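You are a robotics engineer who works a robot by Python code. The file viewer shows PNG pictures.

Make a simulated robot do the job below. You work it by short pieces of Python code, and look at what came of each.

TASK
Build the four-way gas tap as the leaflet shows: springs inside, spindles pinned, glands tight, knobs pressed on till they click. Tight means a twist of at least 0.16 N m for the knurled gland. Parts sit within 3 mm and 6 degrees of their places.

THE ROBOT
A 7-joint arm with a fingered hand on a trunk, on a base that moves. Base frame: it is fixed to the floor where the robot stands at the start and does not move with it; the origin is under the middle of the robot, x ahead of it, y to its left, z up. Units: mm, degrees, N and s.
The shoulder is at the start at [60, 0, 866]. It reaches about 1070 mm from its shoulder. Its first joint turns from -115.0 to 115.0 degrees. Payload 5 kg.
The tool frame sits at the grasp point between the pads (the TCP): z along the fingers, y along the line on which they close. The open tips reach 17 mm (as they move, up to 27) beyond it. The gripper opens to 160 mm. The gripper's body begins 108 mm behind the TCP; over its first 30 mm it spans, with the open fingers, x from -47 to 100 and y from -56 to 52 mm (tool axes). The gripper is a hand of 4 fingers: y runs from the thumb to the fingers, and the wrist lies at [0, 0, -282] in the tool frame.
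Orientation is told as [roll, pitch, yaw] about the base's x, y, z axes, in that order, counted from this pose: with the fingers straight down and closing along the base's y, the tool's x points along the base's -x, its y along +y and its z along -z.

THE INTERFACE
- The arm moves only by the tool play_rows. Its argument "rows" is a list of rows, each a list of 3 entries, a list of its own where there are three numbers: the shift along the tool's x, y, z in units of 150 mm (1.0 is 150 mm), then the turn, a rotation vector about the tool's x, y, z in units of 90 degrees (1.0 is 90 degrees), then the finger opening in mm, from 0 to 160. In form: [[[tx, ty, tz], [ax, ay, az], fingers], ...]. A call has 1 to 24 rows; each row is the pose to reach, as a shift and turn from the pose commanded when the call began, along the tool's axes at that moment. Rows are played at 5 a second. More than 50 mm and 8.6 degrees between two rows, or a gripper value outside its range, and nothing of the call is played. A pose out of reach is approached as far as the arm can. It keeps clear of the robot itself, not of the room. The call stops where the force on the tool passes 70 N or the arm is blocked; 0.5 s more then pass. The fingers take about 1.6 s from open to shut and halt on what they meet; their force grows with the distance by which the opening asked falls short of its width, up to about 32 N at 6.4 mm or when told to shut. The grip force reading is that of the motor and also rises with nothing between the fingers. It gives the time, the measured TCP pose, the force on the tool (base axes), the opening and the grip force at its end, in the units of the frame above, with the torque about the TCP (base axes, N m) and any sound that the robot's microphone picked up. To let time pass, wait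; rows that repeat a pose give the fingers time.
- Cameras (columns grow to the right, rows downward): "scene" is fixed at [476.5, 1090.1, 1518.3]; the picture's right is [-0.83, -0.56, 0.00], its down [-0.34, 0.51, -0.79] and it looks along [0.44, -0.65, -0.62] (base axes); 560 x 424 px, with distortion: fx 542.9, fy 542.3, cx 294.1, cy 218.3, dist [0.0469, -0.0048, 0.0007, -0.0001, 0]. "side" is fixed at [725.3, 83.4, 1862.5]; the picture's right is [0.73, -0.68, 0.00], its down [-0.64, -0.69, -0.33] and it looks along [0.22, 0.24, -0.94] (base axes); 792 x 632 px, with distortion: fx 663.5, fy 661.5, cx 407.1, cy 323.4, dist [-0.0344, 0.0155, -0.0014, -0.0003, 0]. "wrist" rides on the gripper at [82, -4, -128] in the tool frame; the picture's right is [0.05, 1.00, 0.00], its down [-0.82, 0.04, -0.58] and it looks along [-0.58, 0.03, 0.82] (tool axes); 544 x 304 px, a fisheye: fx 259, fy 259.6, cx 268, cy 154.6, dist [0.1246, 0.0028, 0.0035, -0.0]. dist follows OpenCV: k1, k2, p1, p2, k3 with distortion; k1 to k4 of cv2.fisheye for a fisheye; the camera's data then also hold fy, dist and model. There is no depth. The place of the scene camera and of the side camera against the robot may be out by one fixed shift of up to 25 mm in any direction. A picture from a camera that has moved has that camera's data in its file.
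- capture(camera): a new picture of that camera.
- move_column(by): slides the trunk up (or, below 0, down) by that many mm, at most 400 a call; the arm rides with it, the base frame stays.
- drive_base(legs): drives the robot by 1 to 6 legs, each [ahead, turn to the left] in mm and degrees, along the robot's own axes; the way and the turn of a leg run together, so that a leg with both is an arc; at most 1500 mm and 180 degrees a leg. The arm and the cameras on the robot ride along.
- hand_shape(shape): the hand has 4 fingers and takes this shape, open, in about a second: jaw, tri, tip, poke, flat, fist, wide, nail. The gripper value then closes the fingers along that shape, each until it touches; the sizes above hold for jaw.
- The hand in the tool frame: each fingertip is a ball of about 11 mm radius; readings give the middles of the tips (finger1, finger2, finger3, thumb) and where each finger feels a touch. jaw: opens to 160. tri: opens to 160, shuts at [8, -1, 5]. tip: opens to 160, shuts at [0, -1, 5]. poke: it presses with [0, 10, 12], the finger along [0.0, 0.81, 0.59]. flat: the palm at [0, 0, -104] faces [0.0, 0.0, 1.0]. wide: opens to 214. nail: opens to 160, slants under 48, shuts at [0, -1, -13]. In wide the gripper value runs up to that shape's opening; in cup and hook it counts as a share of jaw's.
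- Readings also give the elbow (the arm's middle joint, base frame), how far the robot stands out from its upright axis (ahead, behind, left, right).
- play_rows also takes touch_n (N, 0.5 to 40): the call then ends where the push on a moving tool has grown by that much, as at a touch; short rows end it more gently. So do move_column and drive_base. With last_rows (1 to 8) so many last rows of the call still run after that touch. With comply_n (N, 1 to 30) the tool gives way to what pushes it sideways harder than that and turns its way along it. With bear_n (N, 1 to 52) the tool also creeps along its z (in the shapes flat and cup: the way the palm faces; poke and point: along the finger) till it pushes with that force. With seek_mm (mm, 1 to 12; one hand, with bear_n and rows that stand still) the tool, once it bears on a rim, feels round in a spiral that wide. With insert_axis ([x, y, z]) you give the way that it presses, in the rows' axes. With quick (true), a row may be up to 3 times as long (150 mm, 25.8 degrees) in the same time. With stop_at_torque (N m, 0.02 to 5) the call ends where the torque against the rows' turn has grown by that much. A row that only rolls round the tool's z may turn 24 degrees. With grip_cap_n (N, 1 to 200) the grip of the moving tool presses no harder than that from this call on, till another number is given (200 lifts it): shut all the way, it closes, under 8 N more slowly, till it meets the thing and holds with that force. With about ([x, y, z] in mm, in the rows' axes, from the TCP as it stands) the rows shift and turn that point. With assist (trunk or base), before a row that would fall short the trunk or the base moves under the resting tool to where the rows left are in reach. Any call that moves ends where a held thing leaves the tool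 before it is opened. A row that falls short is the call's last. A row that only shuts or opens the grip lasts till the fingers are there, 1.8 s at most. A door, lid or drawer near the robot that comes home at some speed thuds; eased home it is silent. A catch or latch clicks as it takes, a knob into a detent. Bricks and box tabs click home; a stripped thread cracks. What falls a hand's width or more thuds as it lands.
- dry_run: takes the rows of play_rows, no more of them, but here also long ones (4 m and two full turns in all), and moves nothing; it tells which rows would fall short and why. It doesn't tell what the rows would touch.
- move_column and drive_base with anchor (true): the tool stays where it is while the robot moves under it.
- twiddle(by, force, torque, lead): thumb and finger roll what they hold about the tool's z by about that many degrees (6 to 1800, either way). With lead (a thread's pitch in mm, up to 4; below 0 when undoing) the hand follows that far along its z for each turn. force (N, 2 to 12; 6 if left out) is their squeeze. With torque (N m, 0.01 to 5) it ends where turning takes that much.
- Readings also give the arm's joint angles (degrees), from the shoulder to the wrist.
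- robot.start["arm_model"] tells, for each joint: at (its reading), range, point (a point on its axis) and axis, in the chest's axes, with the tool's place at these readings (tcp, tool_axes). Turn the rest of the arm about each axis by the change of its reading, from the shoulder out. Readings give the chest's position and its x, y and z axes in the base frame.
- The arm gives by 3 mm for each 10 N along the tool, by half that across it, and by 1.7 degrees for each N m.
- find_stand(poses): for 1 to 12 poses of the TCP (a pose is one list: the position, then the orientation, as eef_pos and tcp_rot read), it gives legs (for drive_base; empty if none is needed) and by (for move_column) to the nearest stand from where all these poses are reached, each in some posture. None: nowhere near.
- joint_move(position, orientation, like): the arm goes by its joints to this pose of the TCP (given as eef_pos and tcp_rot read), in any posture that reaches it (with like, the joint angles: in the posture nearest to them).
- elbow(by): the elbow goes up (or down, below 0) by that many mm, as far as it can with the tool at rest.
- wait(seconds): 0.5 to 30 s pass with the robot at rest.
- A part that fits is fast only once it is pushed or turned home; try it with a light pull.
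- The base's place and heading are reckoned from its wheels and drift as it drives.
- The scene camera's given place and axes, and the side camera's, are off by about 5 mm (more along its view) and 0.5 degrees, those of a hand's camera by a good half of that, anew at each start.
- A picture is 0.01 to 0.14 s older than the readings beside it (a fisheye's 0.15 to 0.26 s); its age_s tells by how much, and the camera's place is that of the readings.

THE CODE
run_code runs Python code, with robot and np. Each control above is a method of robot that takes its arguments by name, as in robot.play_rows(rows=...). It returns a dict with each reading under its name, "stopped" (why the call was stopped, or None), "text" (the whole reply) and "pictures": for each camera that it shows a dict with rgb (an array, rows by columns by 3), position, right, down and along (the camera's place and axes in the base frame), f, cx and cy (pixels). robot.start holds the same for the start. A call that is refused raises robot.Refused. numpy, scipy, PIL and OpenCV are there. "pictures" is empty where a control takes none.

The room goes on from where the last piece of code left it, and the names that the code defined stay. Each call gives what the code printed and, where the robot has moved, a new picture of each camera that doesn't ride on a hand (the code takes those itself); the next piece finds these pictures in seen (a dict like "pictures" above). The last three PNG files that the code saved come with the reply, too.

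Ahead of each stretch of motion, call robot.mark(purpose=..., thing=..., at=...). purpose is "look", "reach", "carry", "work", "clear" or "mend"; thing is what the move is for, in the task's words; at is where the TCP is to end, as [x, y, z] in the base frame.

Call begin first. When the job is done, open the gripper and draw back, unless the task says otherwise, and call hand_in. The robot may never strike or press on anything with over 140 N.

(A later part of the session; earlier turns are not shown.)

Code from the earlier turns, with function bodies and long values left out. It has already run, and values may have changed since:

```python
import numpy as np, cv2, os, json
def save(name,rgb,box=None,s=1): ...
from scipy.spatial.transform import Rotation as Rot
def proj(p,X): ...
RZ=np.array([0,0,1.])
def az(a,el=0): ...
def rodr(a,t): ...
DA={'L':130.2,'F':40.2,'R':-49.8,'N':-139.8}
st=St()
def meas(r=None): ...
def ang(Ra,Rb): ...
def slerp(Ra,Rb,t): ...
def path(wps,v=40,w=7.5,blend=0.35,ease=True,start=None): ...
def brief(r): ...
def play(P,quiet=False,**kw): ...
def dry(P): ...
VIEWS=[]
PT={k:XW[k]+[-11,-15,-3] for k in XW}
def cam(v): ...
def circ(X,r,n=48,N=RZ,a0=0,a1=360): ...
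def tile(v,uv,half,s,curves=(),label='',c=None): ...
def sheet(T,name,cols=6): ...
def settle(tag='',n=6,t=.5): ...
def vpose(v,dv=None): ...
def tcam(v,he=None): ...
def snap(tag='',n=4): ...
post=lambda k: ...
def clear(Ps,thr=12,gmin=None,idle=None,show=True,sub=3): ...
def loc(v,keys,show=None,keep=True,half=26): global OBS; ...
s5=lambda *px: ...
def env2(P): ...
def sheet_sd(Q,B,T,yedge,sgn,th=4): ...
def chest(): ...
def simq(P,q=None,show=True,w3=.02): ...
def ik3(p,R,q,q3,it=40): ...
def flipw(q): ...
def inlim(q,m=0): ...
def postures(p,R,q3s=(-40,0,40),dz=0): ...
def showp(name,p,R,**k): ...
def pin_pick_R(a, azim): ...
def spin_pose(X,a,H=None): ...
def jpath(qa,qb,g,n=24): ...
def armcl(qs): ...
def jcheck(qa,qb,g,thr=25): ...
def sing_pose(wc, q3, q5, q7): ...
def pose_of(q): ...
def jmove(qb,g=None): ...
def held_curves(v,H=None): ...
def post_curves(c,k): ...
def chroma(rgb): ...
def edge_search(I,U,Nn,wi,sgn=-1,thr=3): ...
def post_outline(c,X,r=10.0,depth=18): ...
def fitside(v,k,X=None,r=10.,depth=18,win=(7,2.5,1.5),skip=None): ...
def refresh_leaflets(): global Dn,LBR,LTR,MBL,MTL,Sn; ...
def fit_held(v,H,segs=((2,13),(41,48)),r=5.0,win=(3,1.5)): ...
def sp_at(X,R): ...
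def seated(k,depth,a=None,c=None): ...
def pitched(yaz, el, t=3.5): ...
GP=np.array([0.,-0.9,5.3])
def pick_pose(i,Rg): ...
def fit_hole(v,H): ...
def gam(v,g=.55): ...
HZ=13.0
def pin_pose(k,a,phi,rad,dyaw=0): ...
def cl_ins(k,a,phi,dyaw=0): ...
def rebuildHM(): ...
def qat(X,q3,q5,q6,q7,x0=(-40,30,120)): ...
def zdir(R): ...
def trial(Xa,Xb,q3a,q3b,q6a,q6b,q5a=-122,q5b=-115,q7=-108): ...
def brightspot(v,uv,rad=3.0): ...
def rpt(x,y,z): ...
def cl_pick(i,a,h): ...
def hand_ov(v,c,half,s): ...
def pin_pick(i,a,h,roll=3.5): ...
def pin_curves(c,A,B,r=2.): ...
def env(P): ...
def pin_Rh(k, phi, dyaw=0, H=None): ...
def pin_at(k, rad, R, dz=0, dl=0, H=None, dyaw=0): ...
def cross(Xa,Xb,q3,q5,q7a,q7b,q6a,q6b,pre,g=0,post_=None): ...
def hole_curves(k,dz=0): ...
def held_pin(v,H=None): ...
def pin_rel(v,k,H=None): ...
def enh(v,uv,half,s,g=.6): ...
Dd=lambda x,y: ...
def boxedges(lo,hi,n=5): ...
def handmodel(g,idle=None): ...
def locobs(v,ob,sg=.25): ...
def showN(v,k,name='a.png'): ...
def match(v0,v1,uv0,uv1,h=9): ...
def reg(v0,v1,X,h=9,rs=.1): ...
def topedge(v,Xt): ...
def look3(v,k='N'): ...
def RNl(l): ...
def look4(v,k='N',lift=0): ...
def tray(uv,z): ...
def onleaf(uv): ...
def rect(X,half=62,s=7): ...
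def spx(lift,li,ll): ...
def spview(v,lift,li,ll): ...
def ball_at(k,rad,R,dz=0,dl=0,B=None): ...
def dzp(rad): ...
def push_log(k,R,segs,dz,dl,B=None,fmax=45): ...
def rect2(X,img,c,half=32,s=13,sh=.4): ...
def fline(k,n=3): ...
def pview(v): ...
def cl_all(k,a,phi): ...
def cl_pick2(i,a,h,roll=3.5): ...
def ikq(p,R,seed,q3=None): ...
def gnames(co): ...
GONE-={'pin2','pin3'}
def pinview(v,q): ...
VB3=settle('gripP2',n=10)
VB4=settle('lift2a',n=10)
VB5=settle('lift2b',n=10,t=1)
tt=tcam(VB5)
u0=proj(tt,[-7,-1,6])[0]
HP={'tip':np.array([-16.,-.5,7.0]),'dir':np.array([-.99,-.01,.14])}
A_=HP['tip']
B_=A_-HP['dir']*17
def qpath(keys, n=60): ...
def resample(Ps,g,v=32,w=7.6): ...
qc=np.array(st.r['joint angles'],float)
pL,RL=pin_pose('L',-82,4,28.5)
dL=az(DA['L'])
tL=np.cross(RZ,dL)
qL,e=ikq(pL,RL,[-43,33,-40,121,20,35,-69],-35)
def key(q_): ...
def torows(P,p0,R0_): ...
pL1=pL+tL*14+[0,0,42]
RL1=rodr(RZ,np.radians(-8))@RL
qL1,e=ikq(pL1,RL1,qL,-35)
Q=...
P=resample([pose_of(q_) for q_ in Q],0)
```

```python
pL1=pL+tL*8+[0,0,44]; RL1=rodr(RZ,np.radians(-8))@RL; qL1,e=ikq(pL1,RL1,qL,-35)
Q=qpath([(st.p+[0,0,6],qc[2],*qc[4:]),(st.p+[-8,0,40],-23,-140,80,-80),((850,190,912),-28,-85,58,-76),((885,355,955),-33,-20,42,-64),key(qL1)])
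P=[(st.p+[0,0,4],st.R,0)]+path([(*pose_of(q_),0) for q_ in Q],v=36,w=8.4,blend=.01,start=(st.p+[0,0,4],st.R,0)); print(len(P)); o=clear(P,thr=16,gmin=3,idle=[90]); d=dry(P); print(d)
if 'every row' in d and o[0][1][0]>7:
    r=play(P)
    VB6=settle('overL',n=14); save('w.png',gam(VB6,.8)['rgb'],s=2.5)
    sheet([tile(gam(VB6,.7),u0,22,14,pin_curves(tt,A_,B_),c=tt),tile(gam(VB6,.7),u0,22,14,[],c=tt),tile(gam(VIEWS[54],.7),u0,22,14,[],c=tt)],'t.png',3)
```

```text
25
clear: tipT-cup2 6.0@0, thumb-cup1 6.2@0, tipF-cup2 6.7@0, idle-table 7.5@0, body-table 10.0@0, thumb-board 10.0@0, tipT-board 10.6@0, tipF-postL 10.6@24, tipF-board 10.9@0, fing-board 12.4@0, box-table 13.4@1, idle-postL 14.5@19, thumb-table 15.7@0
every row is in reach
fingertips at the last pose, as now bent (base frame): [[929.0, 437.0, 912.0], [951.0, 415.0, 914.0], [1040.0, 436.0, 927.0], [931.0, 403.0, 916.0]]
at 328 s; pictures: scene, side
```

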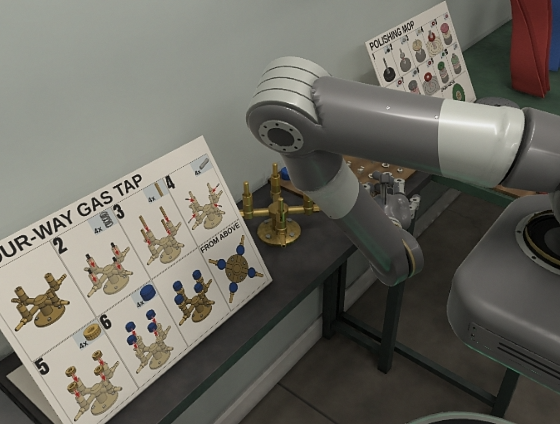

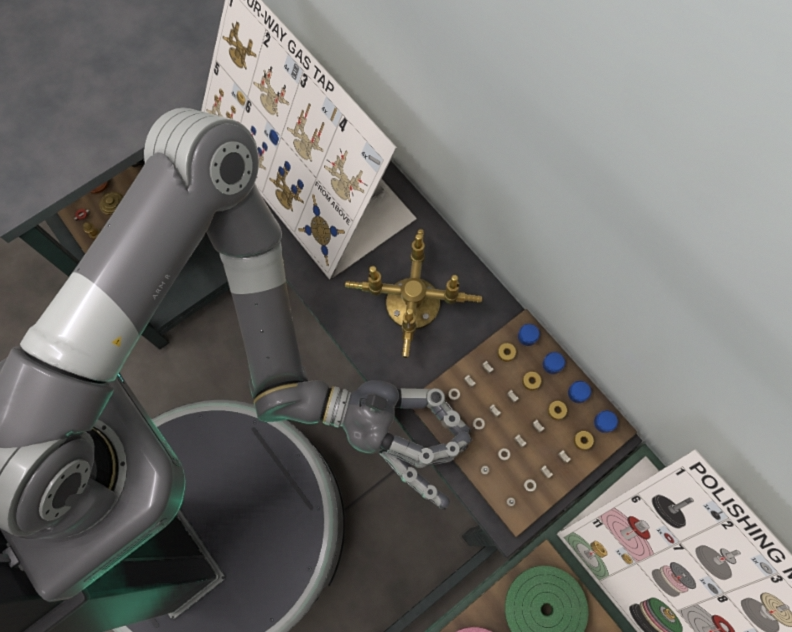

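```python
P=[(st.p+[0,0,4],st.R,0)]+path([(*pose_of(q_),0) for q_ in Q],v=40,w=8.45,blend=.01,start=(st.p+[0,0,4],st.R,0)); print(len(P),max(ang(a[1],b[1]) for a,b in zip(P,P[1:])))
if len(P)>24: P=P[:-2]+P[-1:] if ang(P[-3][1],P[-1][1])<8.5 else P
r=play(P)
VB6=settle('overL',n=14); save('w.png',gam(VB6,.8)['rgb'],s=2.5)
sheet([tile(gam(VB6,.7),u0,22,14,pin_curves(tt,A_,B_),c=tt),tile(gam(VB6,.7),u0,22,14,[],c=tt),tile(gam(VIEWS[54],.7),u0,22,14,[],c=tt)],'t.png',3)
```

```text
25 8.3469645514427
err [ 0.36 -0.85  0.66] 0.28
clock: 333.6 | eef_pos: [941.3, 408.9, 920.9] | tcp_rot: [3.9, -7.8, -58.3] | force: [0.2, -0.6, 0.0] | moment: [0.0, -0.04, -0.03] | grip_width: 0.0 | finger_force: 8.1 | fingertips: [[29.7, 3.5, 4.2], [0.1, 9.3, 6.4], [-29.8, 95.3, 4.8], [-0.2, -12.5, 2.4]] | touch: [-, [0.8, 1.4, 5.3], -, [0.7, -2.0, 3.4]] | joint angles: [2.7, 19.3, 12.1, 125.0, -27.1, 35.0, -21.6] | joints allow a turn about the tool's z of: [300.0, -170.0]
at 334 s; pictures: scene, side, w.png, t.png
```

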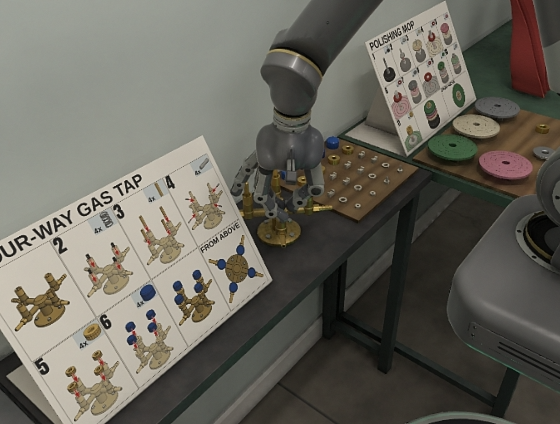

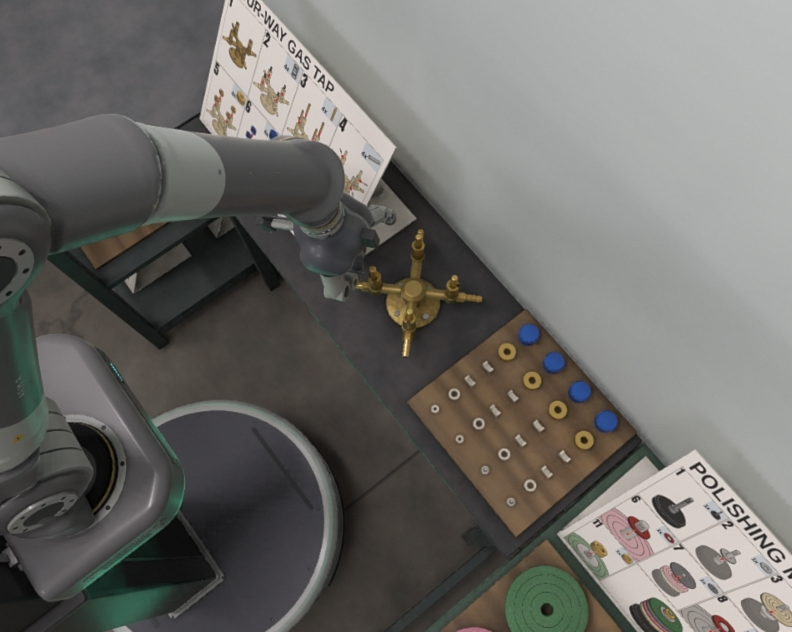

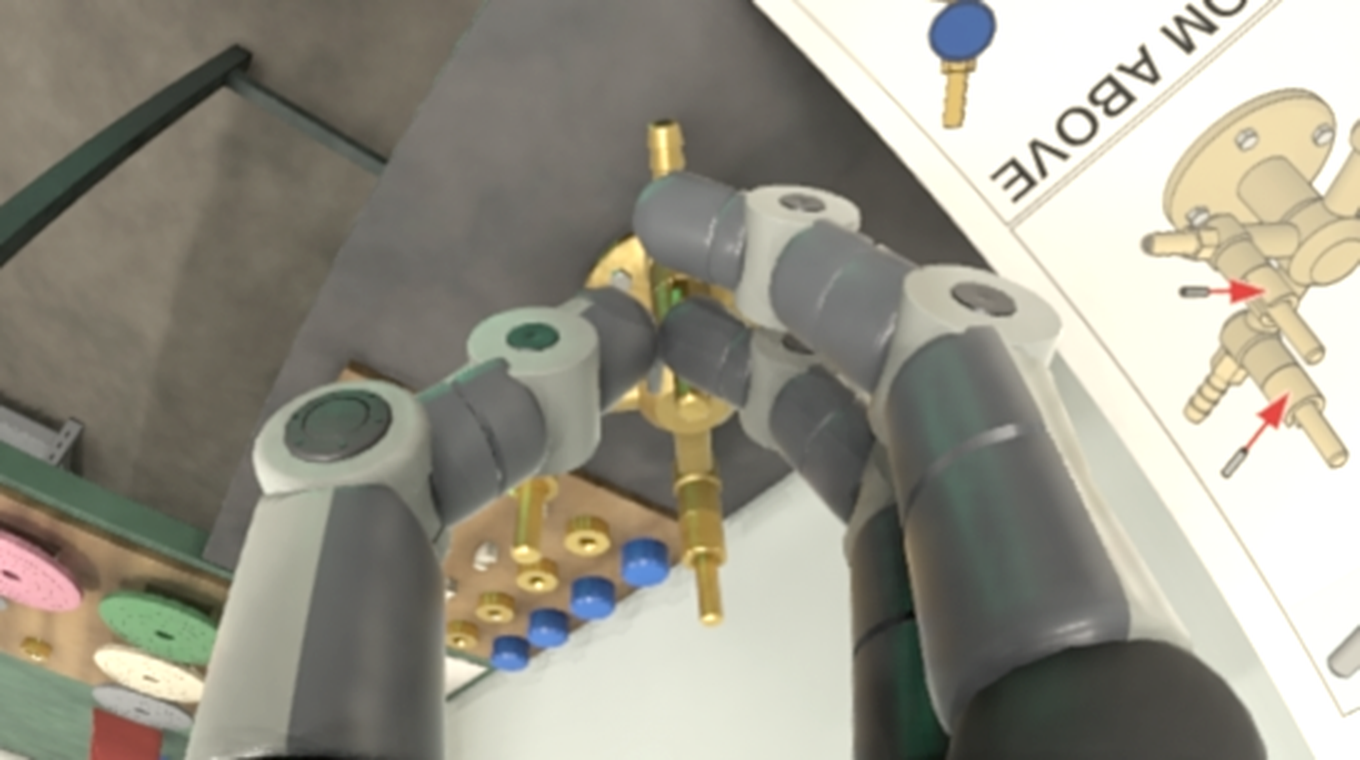

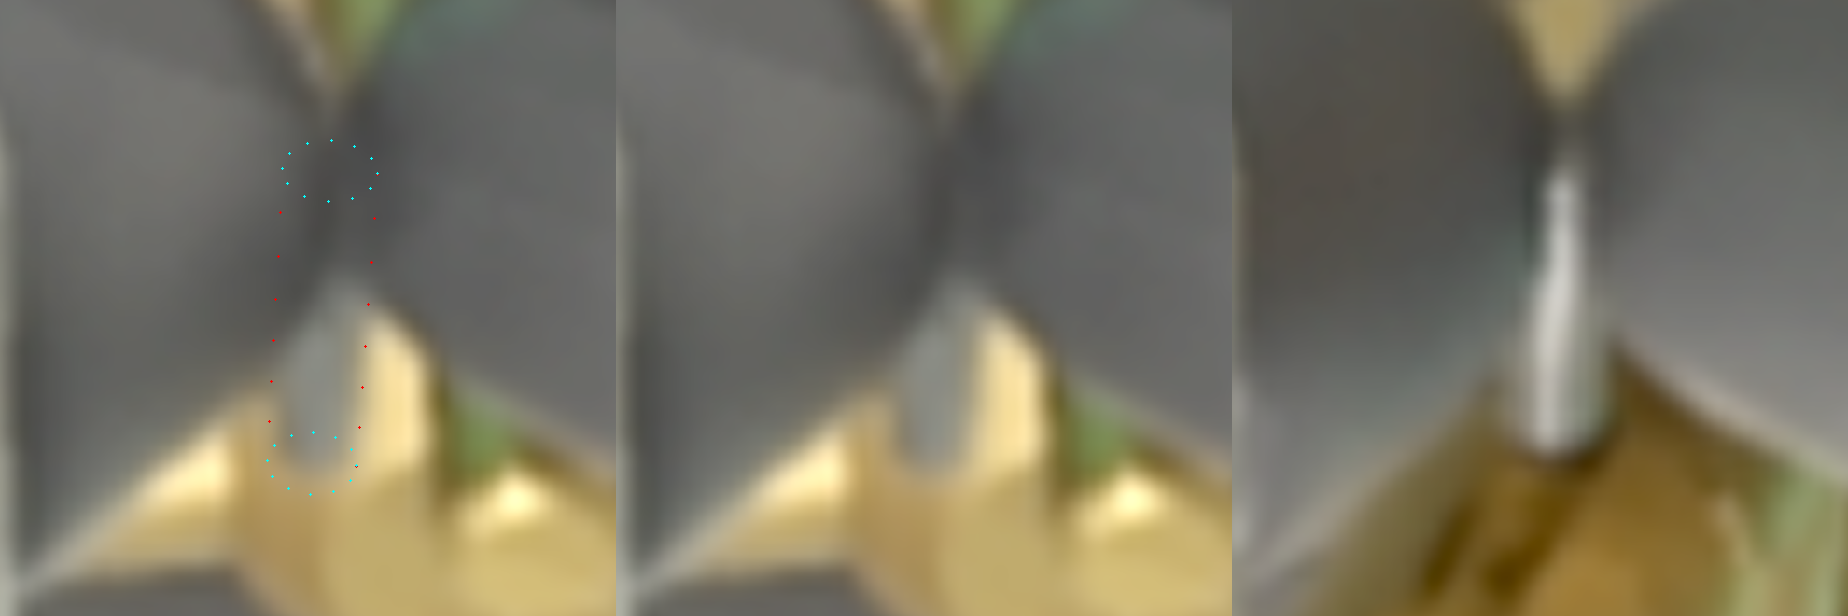

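```python
HP={'tip':np.array([-15.4,-.2,6.8]),'dir':np.array([-.99,-.015,.14])}
RL=pin_Rh('L',4); pL=pin_at('L',12.3,RL,dz=.3); print(zdir(RL))
P=path([(pin_at('L',13.5,RL,dz=16,dl=1.5),RL,0),(pL,RL,0)],v=13); o=clear(P,thr=14,gmin=3,idle=[90]); d=dry(P); print(d[:40])
if 'every row' in d and o[0][1][0]>5:
    r=play(P)
    VB7=settle('hovL2',n=14); save('w.png',gam(VB7,.8)['rgb'],s=2.5)
    p,R=loc(VB7,['gl1','gl2','gl3'],'l.png',keep=False); print(pin_rel(VB7,'L'))
    def insview(v,k):
        c=cam(v); u=proj(c,post(k)+az(DA[k])*9-[0,0,HZ-3])[0]
        return [tile(gam(v,.7),u,28,11,[post_curves(c,k),np.concatenate(held_pin(v))]+hole_curves(k)),tile(gam(v,.7),u,28,11,[],v['tag'])]
    sheet(insview(VB7,'L'),'t.png',2)
```

```text
[157.  81.]
clear: idle-leaflet 7.0@2, tipF-postL 9.1@4, tipT-postL 9.5@4
every row is in reach
fingertips at the 
err [ 0.72  0.43 -0.21] 0.12
clock: 335.5 | eef_pos: [947.5, 414.2, 875.6] | tcp_rot: [4.0, -8.2, -49.6] | force: [0.0, 0.0, 0.5] | moment: [-0.04, 0.05, -0.01] | grip_width: 0.0 | finger_force: 7.3 | fingertips: [[29.7, 3.5, 4.2], [0.1, 9.3, 6.4], [-29.8, 95.3, 4.8], [-0.2, -12.5, 2.4]] | touch: [-, [0.6, 2.1, 4.4], -, [0.0, -1.9, 4.3]] | joint angles: [2.2, 25.1, 11.5, 125.6, -29.9, 27.0, -23.2] | joints allow a turn about the tool's z of: [290.0, -170.0]
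loc hovL2 dv [ 0.09  0.15 -0.19 -0.    0.01  0.03] true-cmd [-0.16  0.45 -0.38] [-0.08 -0.05  0.1 ] res [-0.12 -0.14  0.44  0.09 -0.06  0.03] [('gl1', np.float64(14.34), 46), ('gl2', np.float64(14.85), 14), ('gl3', np.float64(14.3), 0)]
[12.74 -0.2  -0.05]
at 336 s; pictures: scene, side, w.png, l.png, t.png
```

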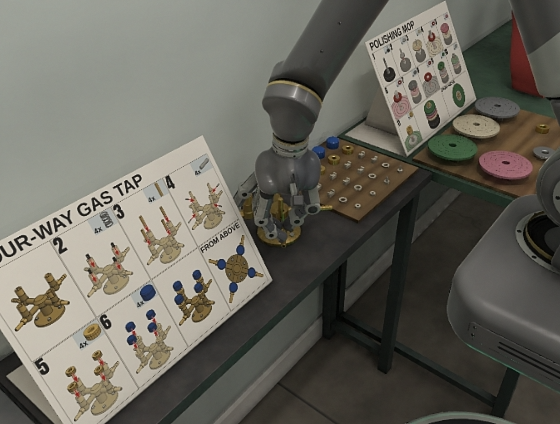

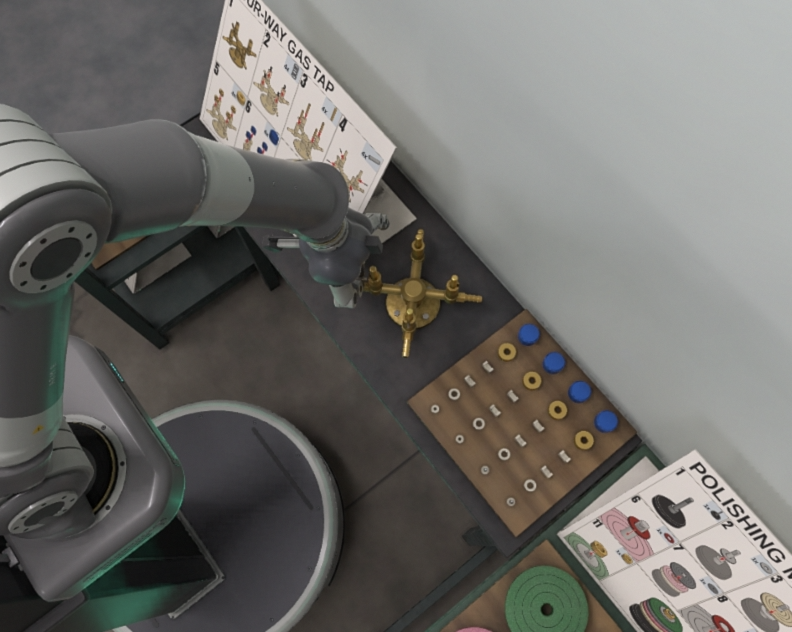

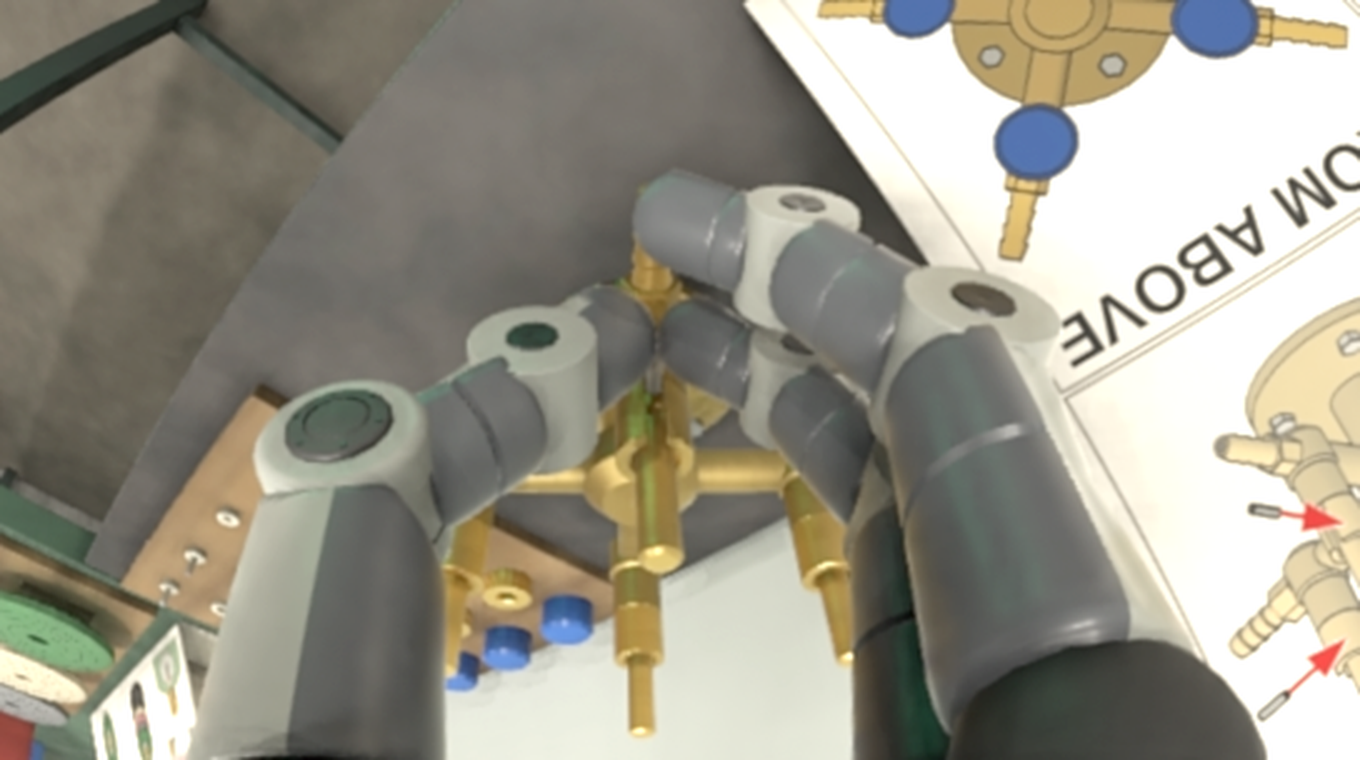

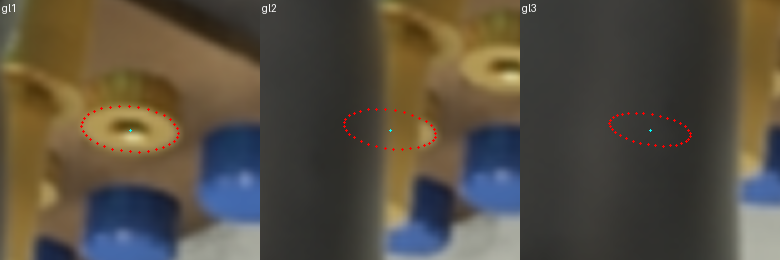

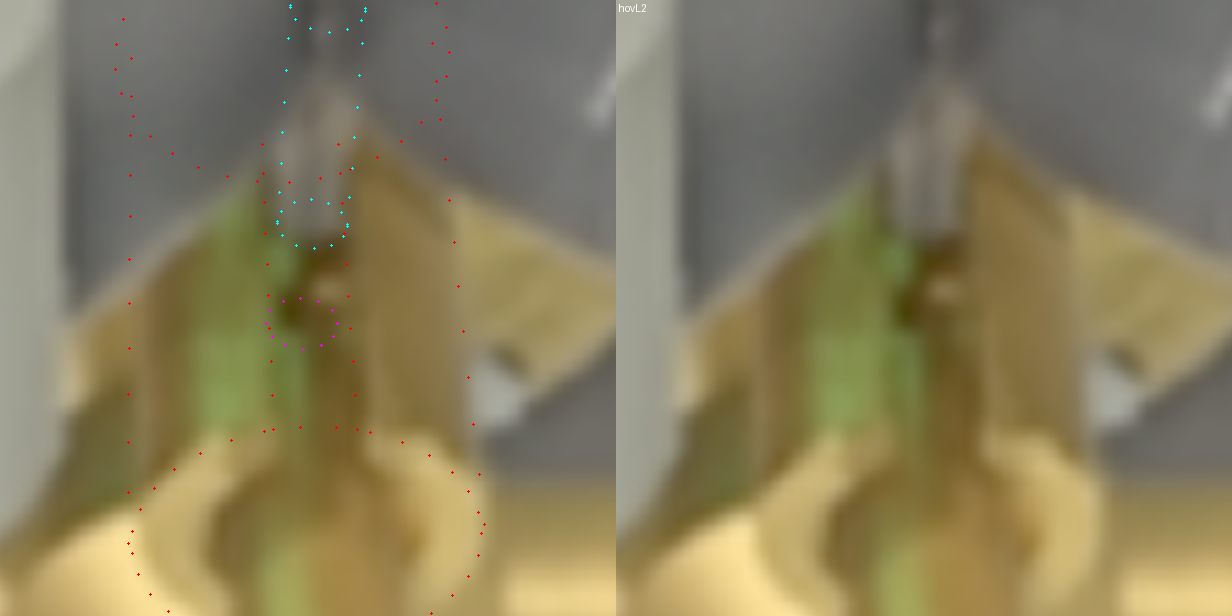

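```python
robot.mark(purpose='work',thing='pin 2 into the left spindle',at=[float(x) for x in pin_at('L',0.5,RL)])
P=path([(pin_at('L',10.5,RL,dz=.3,dl=-.5),RL,0),(pin_at('L',0.,RL,dz=.3,dl=-.5),RL,0)],v=1.6,ease=False)
r=play(P,touch_n=4)
VB8=settle('inL2',n=14); brief(st.r)
def Xk(k):
    return [post(j) for j in 'LRFN' if j!=k]+[post(j)+[0,0,30] for j in 'LRFN' if j!=k]+[PT['gl1'],PT['knob1'],PT['knob2'],PT['hub'],PT['bc3'],PT['bc1'],PT['pinh1']]
VB7['dv']=VB7['dv']+np.r_[tL*.4+[0,0,-.2],0,0,0]
reg(VB7,VB8,Xk('L')); print(pin_rel(VB8,'L'))
sheet(insview(VB8,'L'),'t.png',2)
```

```text
[resync] [-1.18  0.92 -0.91]
clock: 338.5 | eef_pos: [953.9, 405.6, 874.9] | tcp_rot: [4.0, -8.2, -49.6] | force: [-2.7, 2.4, 0.0] | moment: [0.06, 0.04, 0.0] | grip_width: 0.0 | finger_force: 7.7 | fingertips: [[29.7, 3.5, 4.2], [0.1, 9.3, 6.4], [-29.8, 95.3, 4.8], [-0.1, -12.9, 4.2]] | touch: [-, [0.0, 1.4, 4.2], -, [-0.1, -1.1, 5.3]] | joint angles: [3.5, 25.8, 11.8, 124.4, -29.7, 27.5, -24.8] | joints allow a turn about the tool's z of: [300.0, -170.0] | stopped in row 8: the force on the tool changed by as much as was asked; the commanded pose now lies on the row's line, as far along as the tool got
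clock: 339.0 | eef_pos: [953.9, 405.6, 874.9] | tcp_rot: [4.0, -8.2, -49.6] | force: [-0.9, 1.9, -0.8] | mean force: [-1.43, 1.8, -0.05] | moment: [0.02, 0.05, 0.02] | grip_width: 0.0 | finger_force: 7.6 | fingertips: [[29.7, 3.5, 4.2], [0.1, 9.3, 6.4], [-29.8, 95.3, 4.8], [-0.1, -12.9, 4.2]] | touch: [-, [-0.1, 1.5, 5.6], -, [-0.1, -1.7, 4.8]] | joint angles: [3.5, 25.8, 11.8, 124.4, -29.7, 27.5, -24.8]
inL2 10 dv [-2.09  2.33  0.59 -0.17 -0.05  0.24] rms 0.9583135205129493
[5.05 0.18 0.92]
at 339 s; pictures: scene, side, t.png
```

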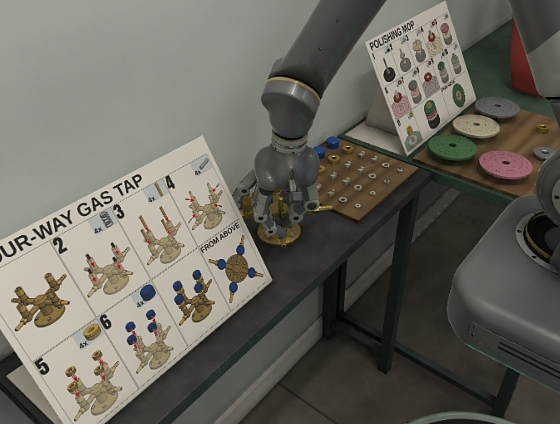

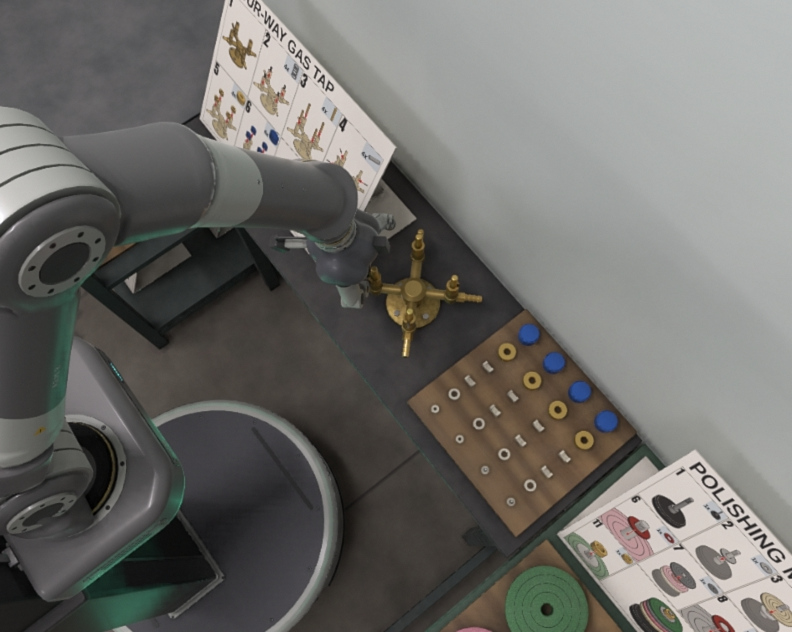

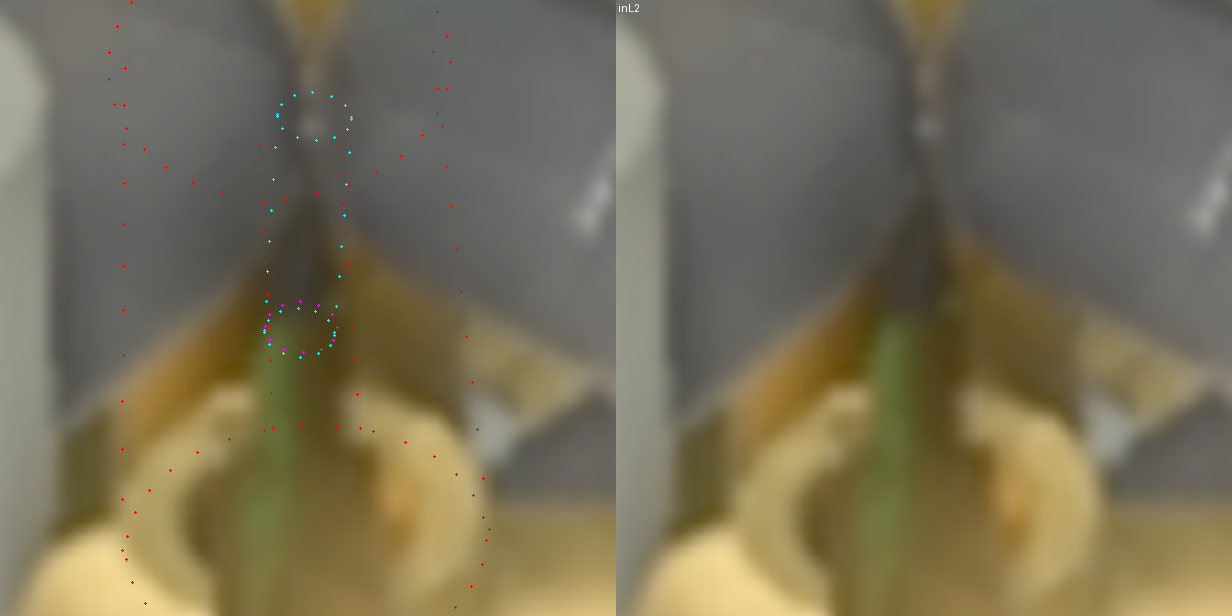

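```python
VB8.pop('dv'); print(pin_rel(VB8,'L'))
st.p=pin_at('L',1.6,RL,dz=.3,dl=-.5); st.R=RL
P=[(pin_at('L',x,RL,dz=.3,dl=-.5),RL,0) for x in (1.2,.4,-.6,-1.8,-3,-4.2,-5.2,-6,-6)]
r=play(P,grip_cap_n=14,quiet=True); st.p=P[-1][0]; st.R=RL; brief(r)
fline('L',2)
VB9=snap('inL3',n=14); print(pin_rel(VB9,'L'))
sheet(insview(VB8,'L')[:1]+insview(VB9,'L'),'t.png',3)
```

```text
[1.93 0.14 0.27]
clock: 340.9 | eef_pos: [954.5, 404.1, 874.9] | tcp_rot: [3.9, -8.0, -49.4] | force: [-10.1, 9.8, 0.4] | moment: [0.01, 0.06, -0.06] | grip_width: 0.0 | finger_force: 14.4 | fingertips: [[30.2, -0.6, 2.1], [0.1, 9.3, 6.4], [-30.5, 93.0, 3.8], [-0.3, -10.6, 2.6]] | touch: [-, [-0.7, 2.8, 4.4], -, [-2.7, -2.9, 4.2]] | joint angles: [4.2, 26.2, 12.1, 123.9, -29.5, 27.9, -25.9] | joints allow a turn about the tool's z of: [300.0, -170.0]
F [13.4  0.8  0.8] line (lat,dz) at 19 and 4: [[3.6, 0.1], [2.6, -0.7]] [None, [-0.5, 3.3, 4.9], None, [-3.1, -3.5, 4.0]]
[-0.41  0.19  0.22]
at 342 s; pictures: scene, side, t.png
```

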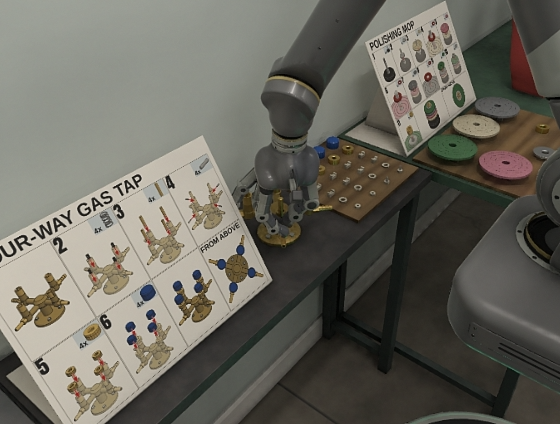

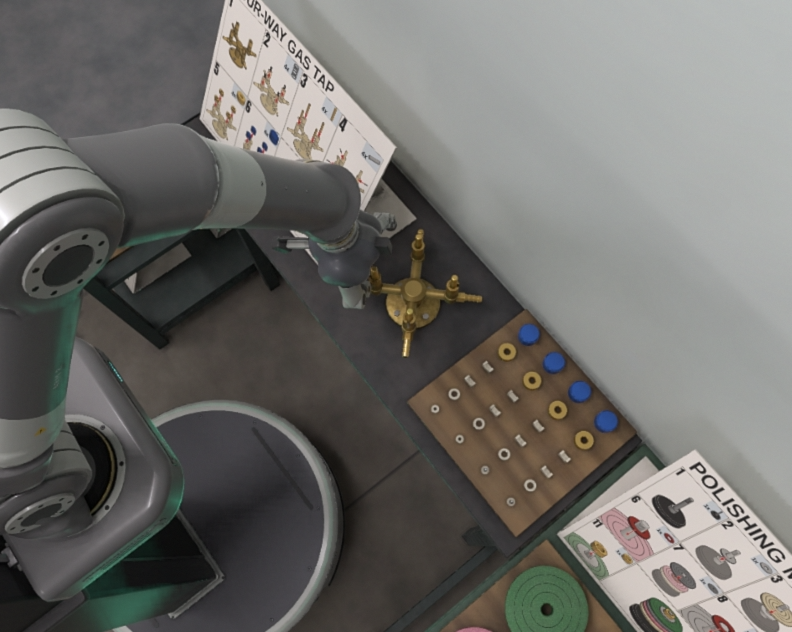

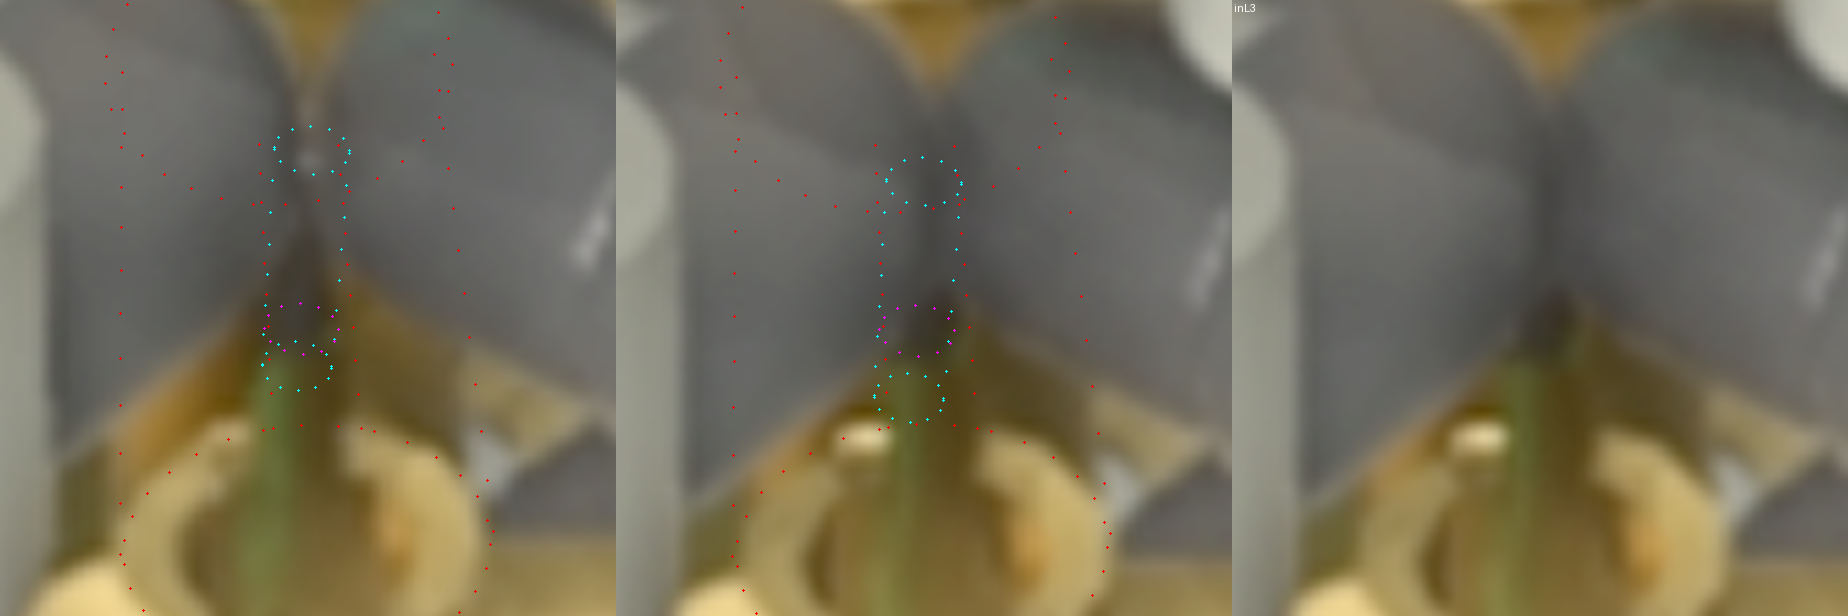

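```python
BC=np.array([0,10.1,5.8])
RLp=rodr(RZ,np.radians(-11))@RL; RLm=slerp(RL,RLp,.75)
p1=pin_at('L',0.8,RL,dz=.3,dl=-.3)
pb=ball_at('L',30.5,RLp,-.9,0.)
pm_=post('L')-[0,0,HZ]+dL*28.5+tL*1.5-RLm@GP
P1=[(pin_at('L',-2,RL,dz=.3,dl=-.4),RL,0),(p1,RL,0),(p1,RL,9)]
P2=path([(pm_,RLm,9),(pb,RLp,0)],v=5,blend=.25,start=(p1,RL,9))
o=clear(P1+P2,thr=9,gmin=3,idle=[125]); print(dry(P1+P2)[:30],len(P1+P2))
```

```text
clear: tipF-postL -4.6@0, tipT-postL -4.2@0, idle-leaflet 5.8@1, thumb-postL 8.1@0
every row is in reach
fingerti 9
at 342 s; pictures: scene, side
```

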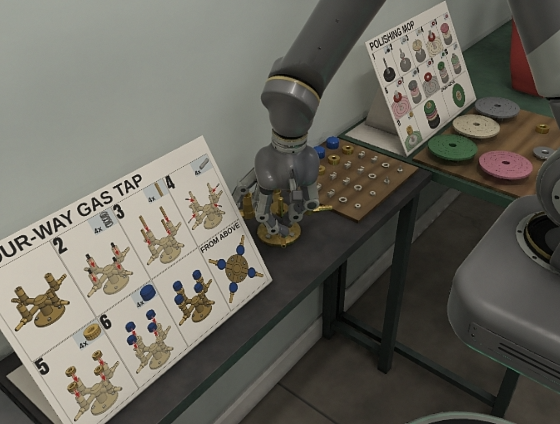

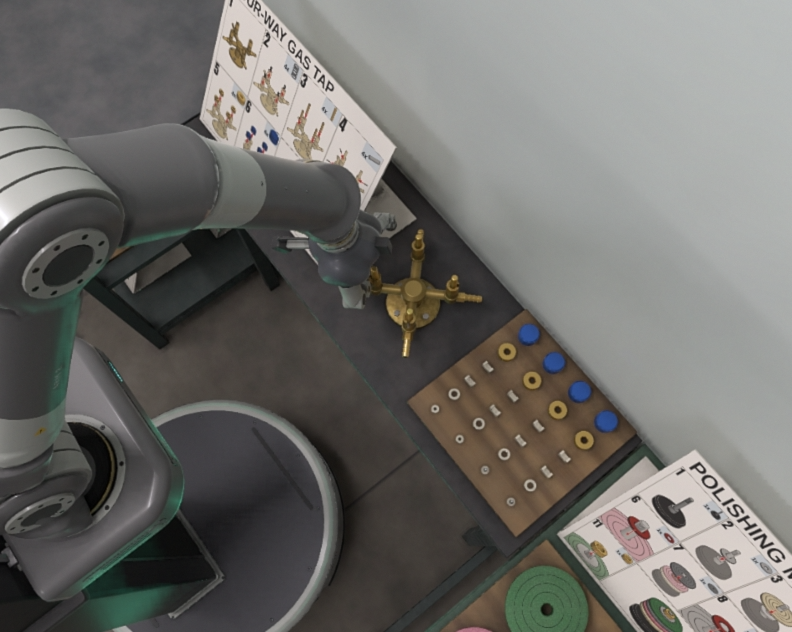

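```python
p1=pin_at('L',-3,RL,dz=.3,dl=-.4); p2=pin_at('L',1.5,RL,dz=.3,dl=-.2)
robot.mark(purpose='reach',thing='pin 2, to press it home',at=[float(x) for x in pb])
P=[(p1,RL,0),(p1,RL,9),(p2,RL,9)]+path([(pm_,RLm,9),(pb,RLp,0)],v=5,blend=.25,start=(p2,RL,9))
r=play(P)
VB10=settle('behindL',n=14); brief(st.r)
HL=post('L')-[0,0,HZ]
def endview(v,k,rads=(13,16,19),half=28):
    c=cam(v); H=post(k)-[0,0,HZ]; d=az(DA[k]); u=proj(c,H+d*11)[0]; p,R=vpose(v); e=p+R@BC-H; print('ball',np.round([e@d,e@np.cross(RZ,d),e[2]],2))
    return [tile(gam(v,.7),u,half,11,[circ(H+d*x,2,16,d) for x in rads]+[post_curves(c,k)]),tile(gam(v,.7),u,half,11,[],v['tag'])]
sheet(endview(VB10,'L'),'t.png',2)
```

```text
err [ 0.31  0.79 -1.37] 0.42
clock: 344.8 | eef_pos: [936.6, 411.8, 873.7] | tcp_rot: [4.4, -8.2, -60.5] | force: [0.1, 0.3, -0.9] | moment: [-0.04, 0.0, 0.0] | grip_width: 0.0 | finger_force: 14.7 | fingertips: [[30.1, 5.0, 5.2], [-0.1, 8.3, 6.8], [-29.7, 123.1, -14.3], [-0.4, -11.0, 4.5]] | joint angles: [-2.3, 24.3, 7.2, 126.8, -29.0, 26.8, -12.2] | joints allow a turn about the tool's z of: [280.0, -180.0]
clock: 345.3 | eef_pos: [936.7, 411.6, 873.7] | tcp_rot: [4.4, -8.2, -60.5] | force: [0.2, 0.3, -0.2] | mean force: [0.0, -0.17, -0.11] | moment: [-0.04, -0.01, -0.01] | grip_width: 0.0 | finger_force: 14.1 | fingertips: [[29.7, -1.4, 1.7], [0.5, 9.3, 7.0], [-30.1, 106.3, 0.4], [0.5, -9.1, 2.6]] | joint angles: [-2.3, 24.4, 7.2, 126.8, -29.0, 26.8, -12.2]
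ball [30.66 -0.79 -1.57]
at 345 s; pictures: scene, side, t.png
```

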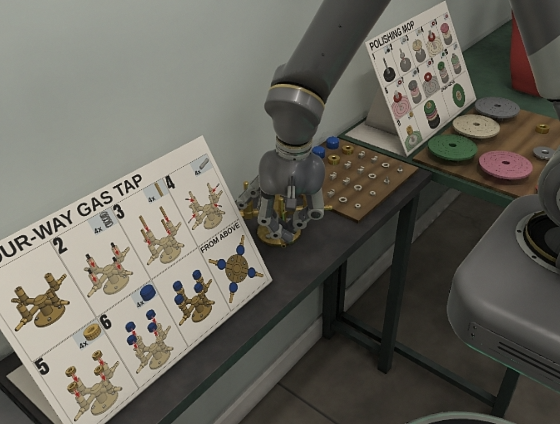

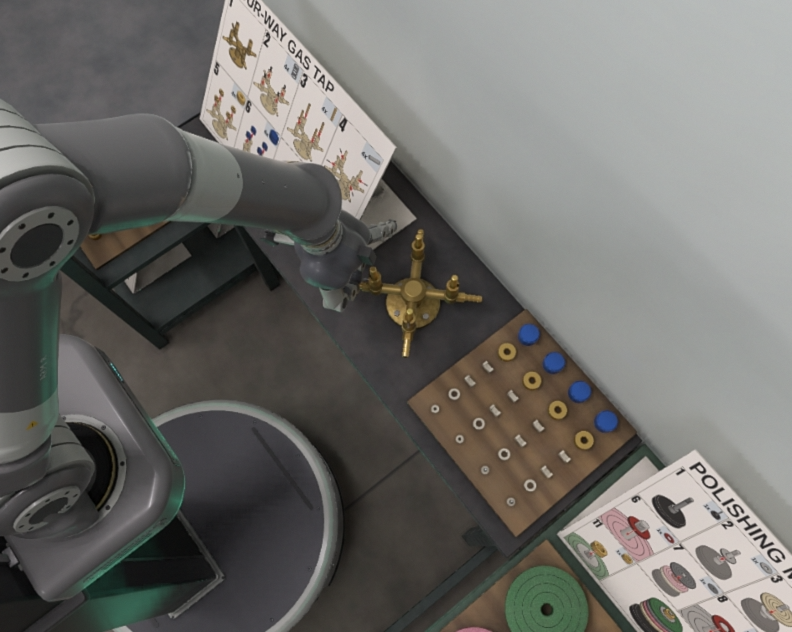

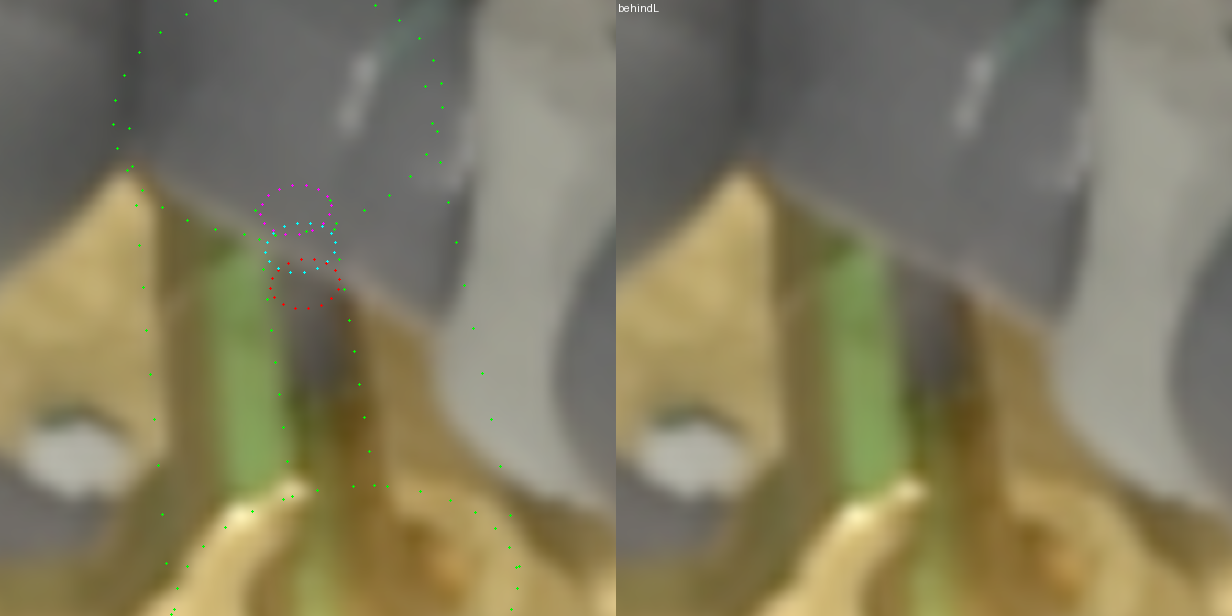

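```python
robot.mark(purpose='work',thing='pin 2, pressing it home',at=[float(x) for x in ball_at('L',20,RLp)])
W=[(ball_at('L',26.5,RLp,-.9,0),RLp,0),(ball_at('L',23.5,RLp,.5,0),RLp,0),(ball_at('L',14,RLp,.6,0),RLp,0)]
P=path(W,v=1.7,blend=.2)
r=robot.play_rows(rows=torows(P,st.p,st.R)); st.r=r; st.p=P[-1][0]; brief(r)
e=meas()[0]+meas()[1]@BC-HL; print('ball',e@dL,e@tL,e[2],'F',np.array(r['force'])@dL)
```

```text
clock: 347.9 | eef_pos: [942.6, 403.8, 874.7] | tcp_rot: [3.9, -7.7, -60.3] | force: [-10.0, 13.2, 0.9] | moment: [0.05, 0.05, 0.18] | grip_width: 0.0 | finger_force: 14.2 | fingertips: [[29.7, -1.4, 1.7], [0.5, 8.3, 5.6], [-30.2, 104.2, 0.7], [0.5, -9.1, 2.6]] | joint angles: [0.0, 25.1, 8.2, 125.2, -28.2, 28.3, -15.5] | joints allow a turn about the tool's z of: [290.0, -180.0] | heard: snap
ball 21.009725334426665 -0.1975107175712829 -1.2983732338168466 F 16.538563704177143
at 348 s; pictures: scene, side
```

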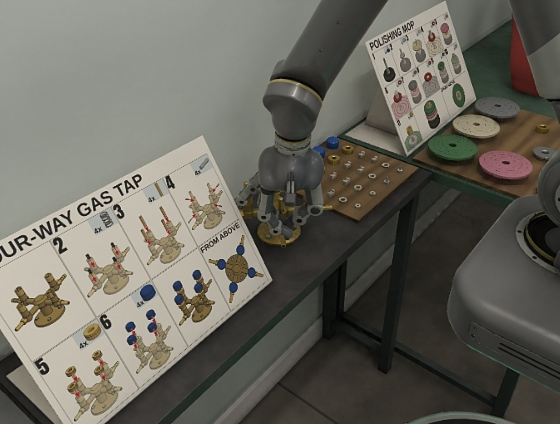

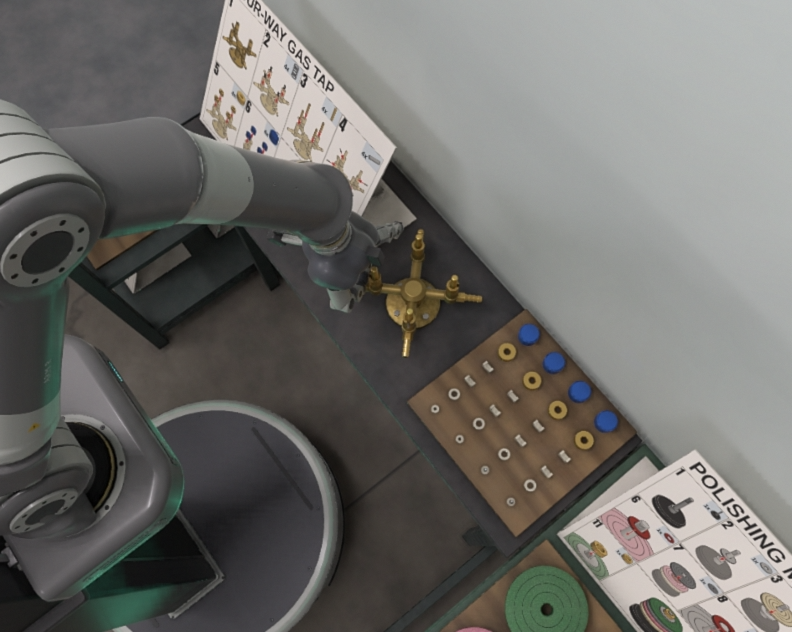

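```python
qc=np.array(st.r['joint angles'],float)
pk,Rk=pin_pick(3,-82,124,0); q=PT['pinh3']
pu=ball_at('L',30,RLp,8,0); pu2=ball_at('L',31,RLp,44,6)
qu2,e=ikq(pu2,RLp,qc,5); qh,e2=ikq(pk+az(135)*4+[0,0,16],Rk,[-16,79,-25,130,-158,92,-81],-28); print(np.round(qu2),np.round(qh),e,e2)
Q=qpath([key(qu2),((885,345,955),-5,-52,44,-38),((855,170,915),-20,-110,62,-70),(pk+[-6,4,50],-27,-152,84,-80),key(qh)])
W=[(ball_at('L',24,RLp,1,0),RLp,0),(pu,RLp,0)]+[(*pose_of(q_),float(np.interp(i,[20,45],[0,13]))) for i,q_ in enumerate(Q)]+[(pk+[.1,-.8,.4],Rk,13)]
P=path(W,v=30,w=8.2,blend=.3); P=P[:-1]+[(slerp_p,Rk,13) for slerp_p in ((P[-2][0]+2*P[-1][0])/3,P[-1][0])]
print(len(P)); o=clear(P,thr=12,gmin=3,idle=[90]); o=clear(P,thr=12,gmin=3,idle=[125]); print(dry(P)); print(np.round([p for p,_,_ in P],0).tolist())
```

```text
[ -4.  18.   5. 126. -23.  34. -22.] [ -20.   78.  -28.  132. -156.   88.  -77.] 2.0613125619040984e-07 1.2222911004003242e-07
29
clear: tipF-postL -3.1@0, thumb-cup2 2.0@28, tipT-pin3 4.0@28, tipT-cup3 4.6@28, fing-postL 5.2@0, thumb-board 5.2@28, tipF-pin3 5.8@28, tipF-cup3 5.8@28, tipT-board 5.8@28, tipF-board 6.1@28, body-table 6.3@28, idle-table 7.5@28, fing-board 9.4@28, idle-postL 10.9@7, thumb-table 10.9@28, tipT-postL 11.4@0, tipT-table 11.5@28, tipF-table 11.7@28, fing-table 11.8@28
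clear: tipF-postL -3.1@0, idle-leaflet 1.0@3, thumb-cup2 2.0@28, tipT-pin3 4.0@28, tipT-cup3 4.6@28, fing-postL 5.2@0, thumb-board 5.2@28, tipF-pin3 5.8@28, tipF-cup3 5.8@28, tipT-board 5.8@28, tipF-board 6.1@28, body-table 6.3@28, fing-board 9.4@28, thumb-table 10.9@28, tipT-postL 11.4@0, tipT-table 11.5@28, tipF-table 11.7@28, fing-table 11.8@28
every row is in reach
fingertips at the last pose, as now bent (base frame): [[895.0, 60.0, 837.0], [887.0, 54.0, 806.0], [801.0, 8.0, 777.0], [899.0, 66.0, 807.0]]
[[938.0, 408.0, 881.0], [933.0, 409.0, 909.0], [925.0, 401.0, 926.0], [915.0, 391.0, 935.0], [905.0, 379.0, 943.0], [896.0, 368.0, 950.0], [889.0, 355.0, 954.0], [884.0, 342.0, 955.0], [880.0, 328.0, 954.0], [876.0, 314.0, 953.0], [872.0, 299.0, 950.0], [869.0, 284.0, 948.0], [866.0, 269.0, 944.0], [863.0, 253.0, 940.0], [861.0, 238.0, 936.0], [859.0, 223.0, 932.0], [857.0, 208.0, 928.0], [856.0, 193.0, 923.0], [855.0, 178.0, 918.0], [855.0, 163.0, 913.0], [857.0, 147.0, 907.0], [861.0, 128.0, 901.0], [867.0, 108.0, 893.0], [874.0, 87.0, 882.0], [882.0, 71.0, 865.0], [886.0, 68.0, 837.0], [888.0, 66.0, 817.0], [889.0, 65.0, 810.0], [890.0, 64.0, 807.0]]
at 348 s; pictures: scene, side
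```

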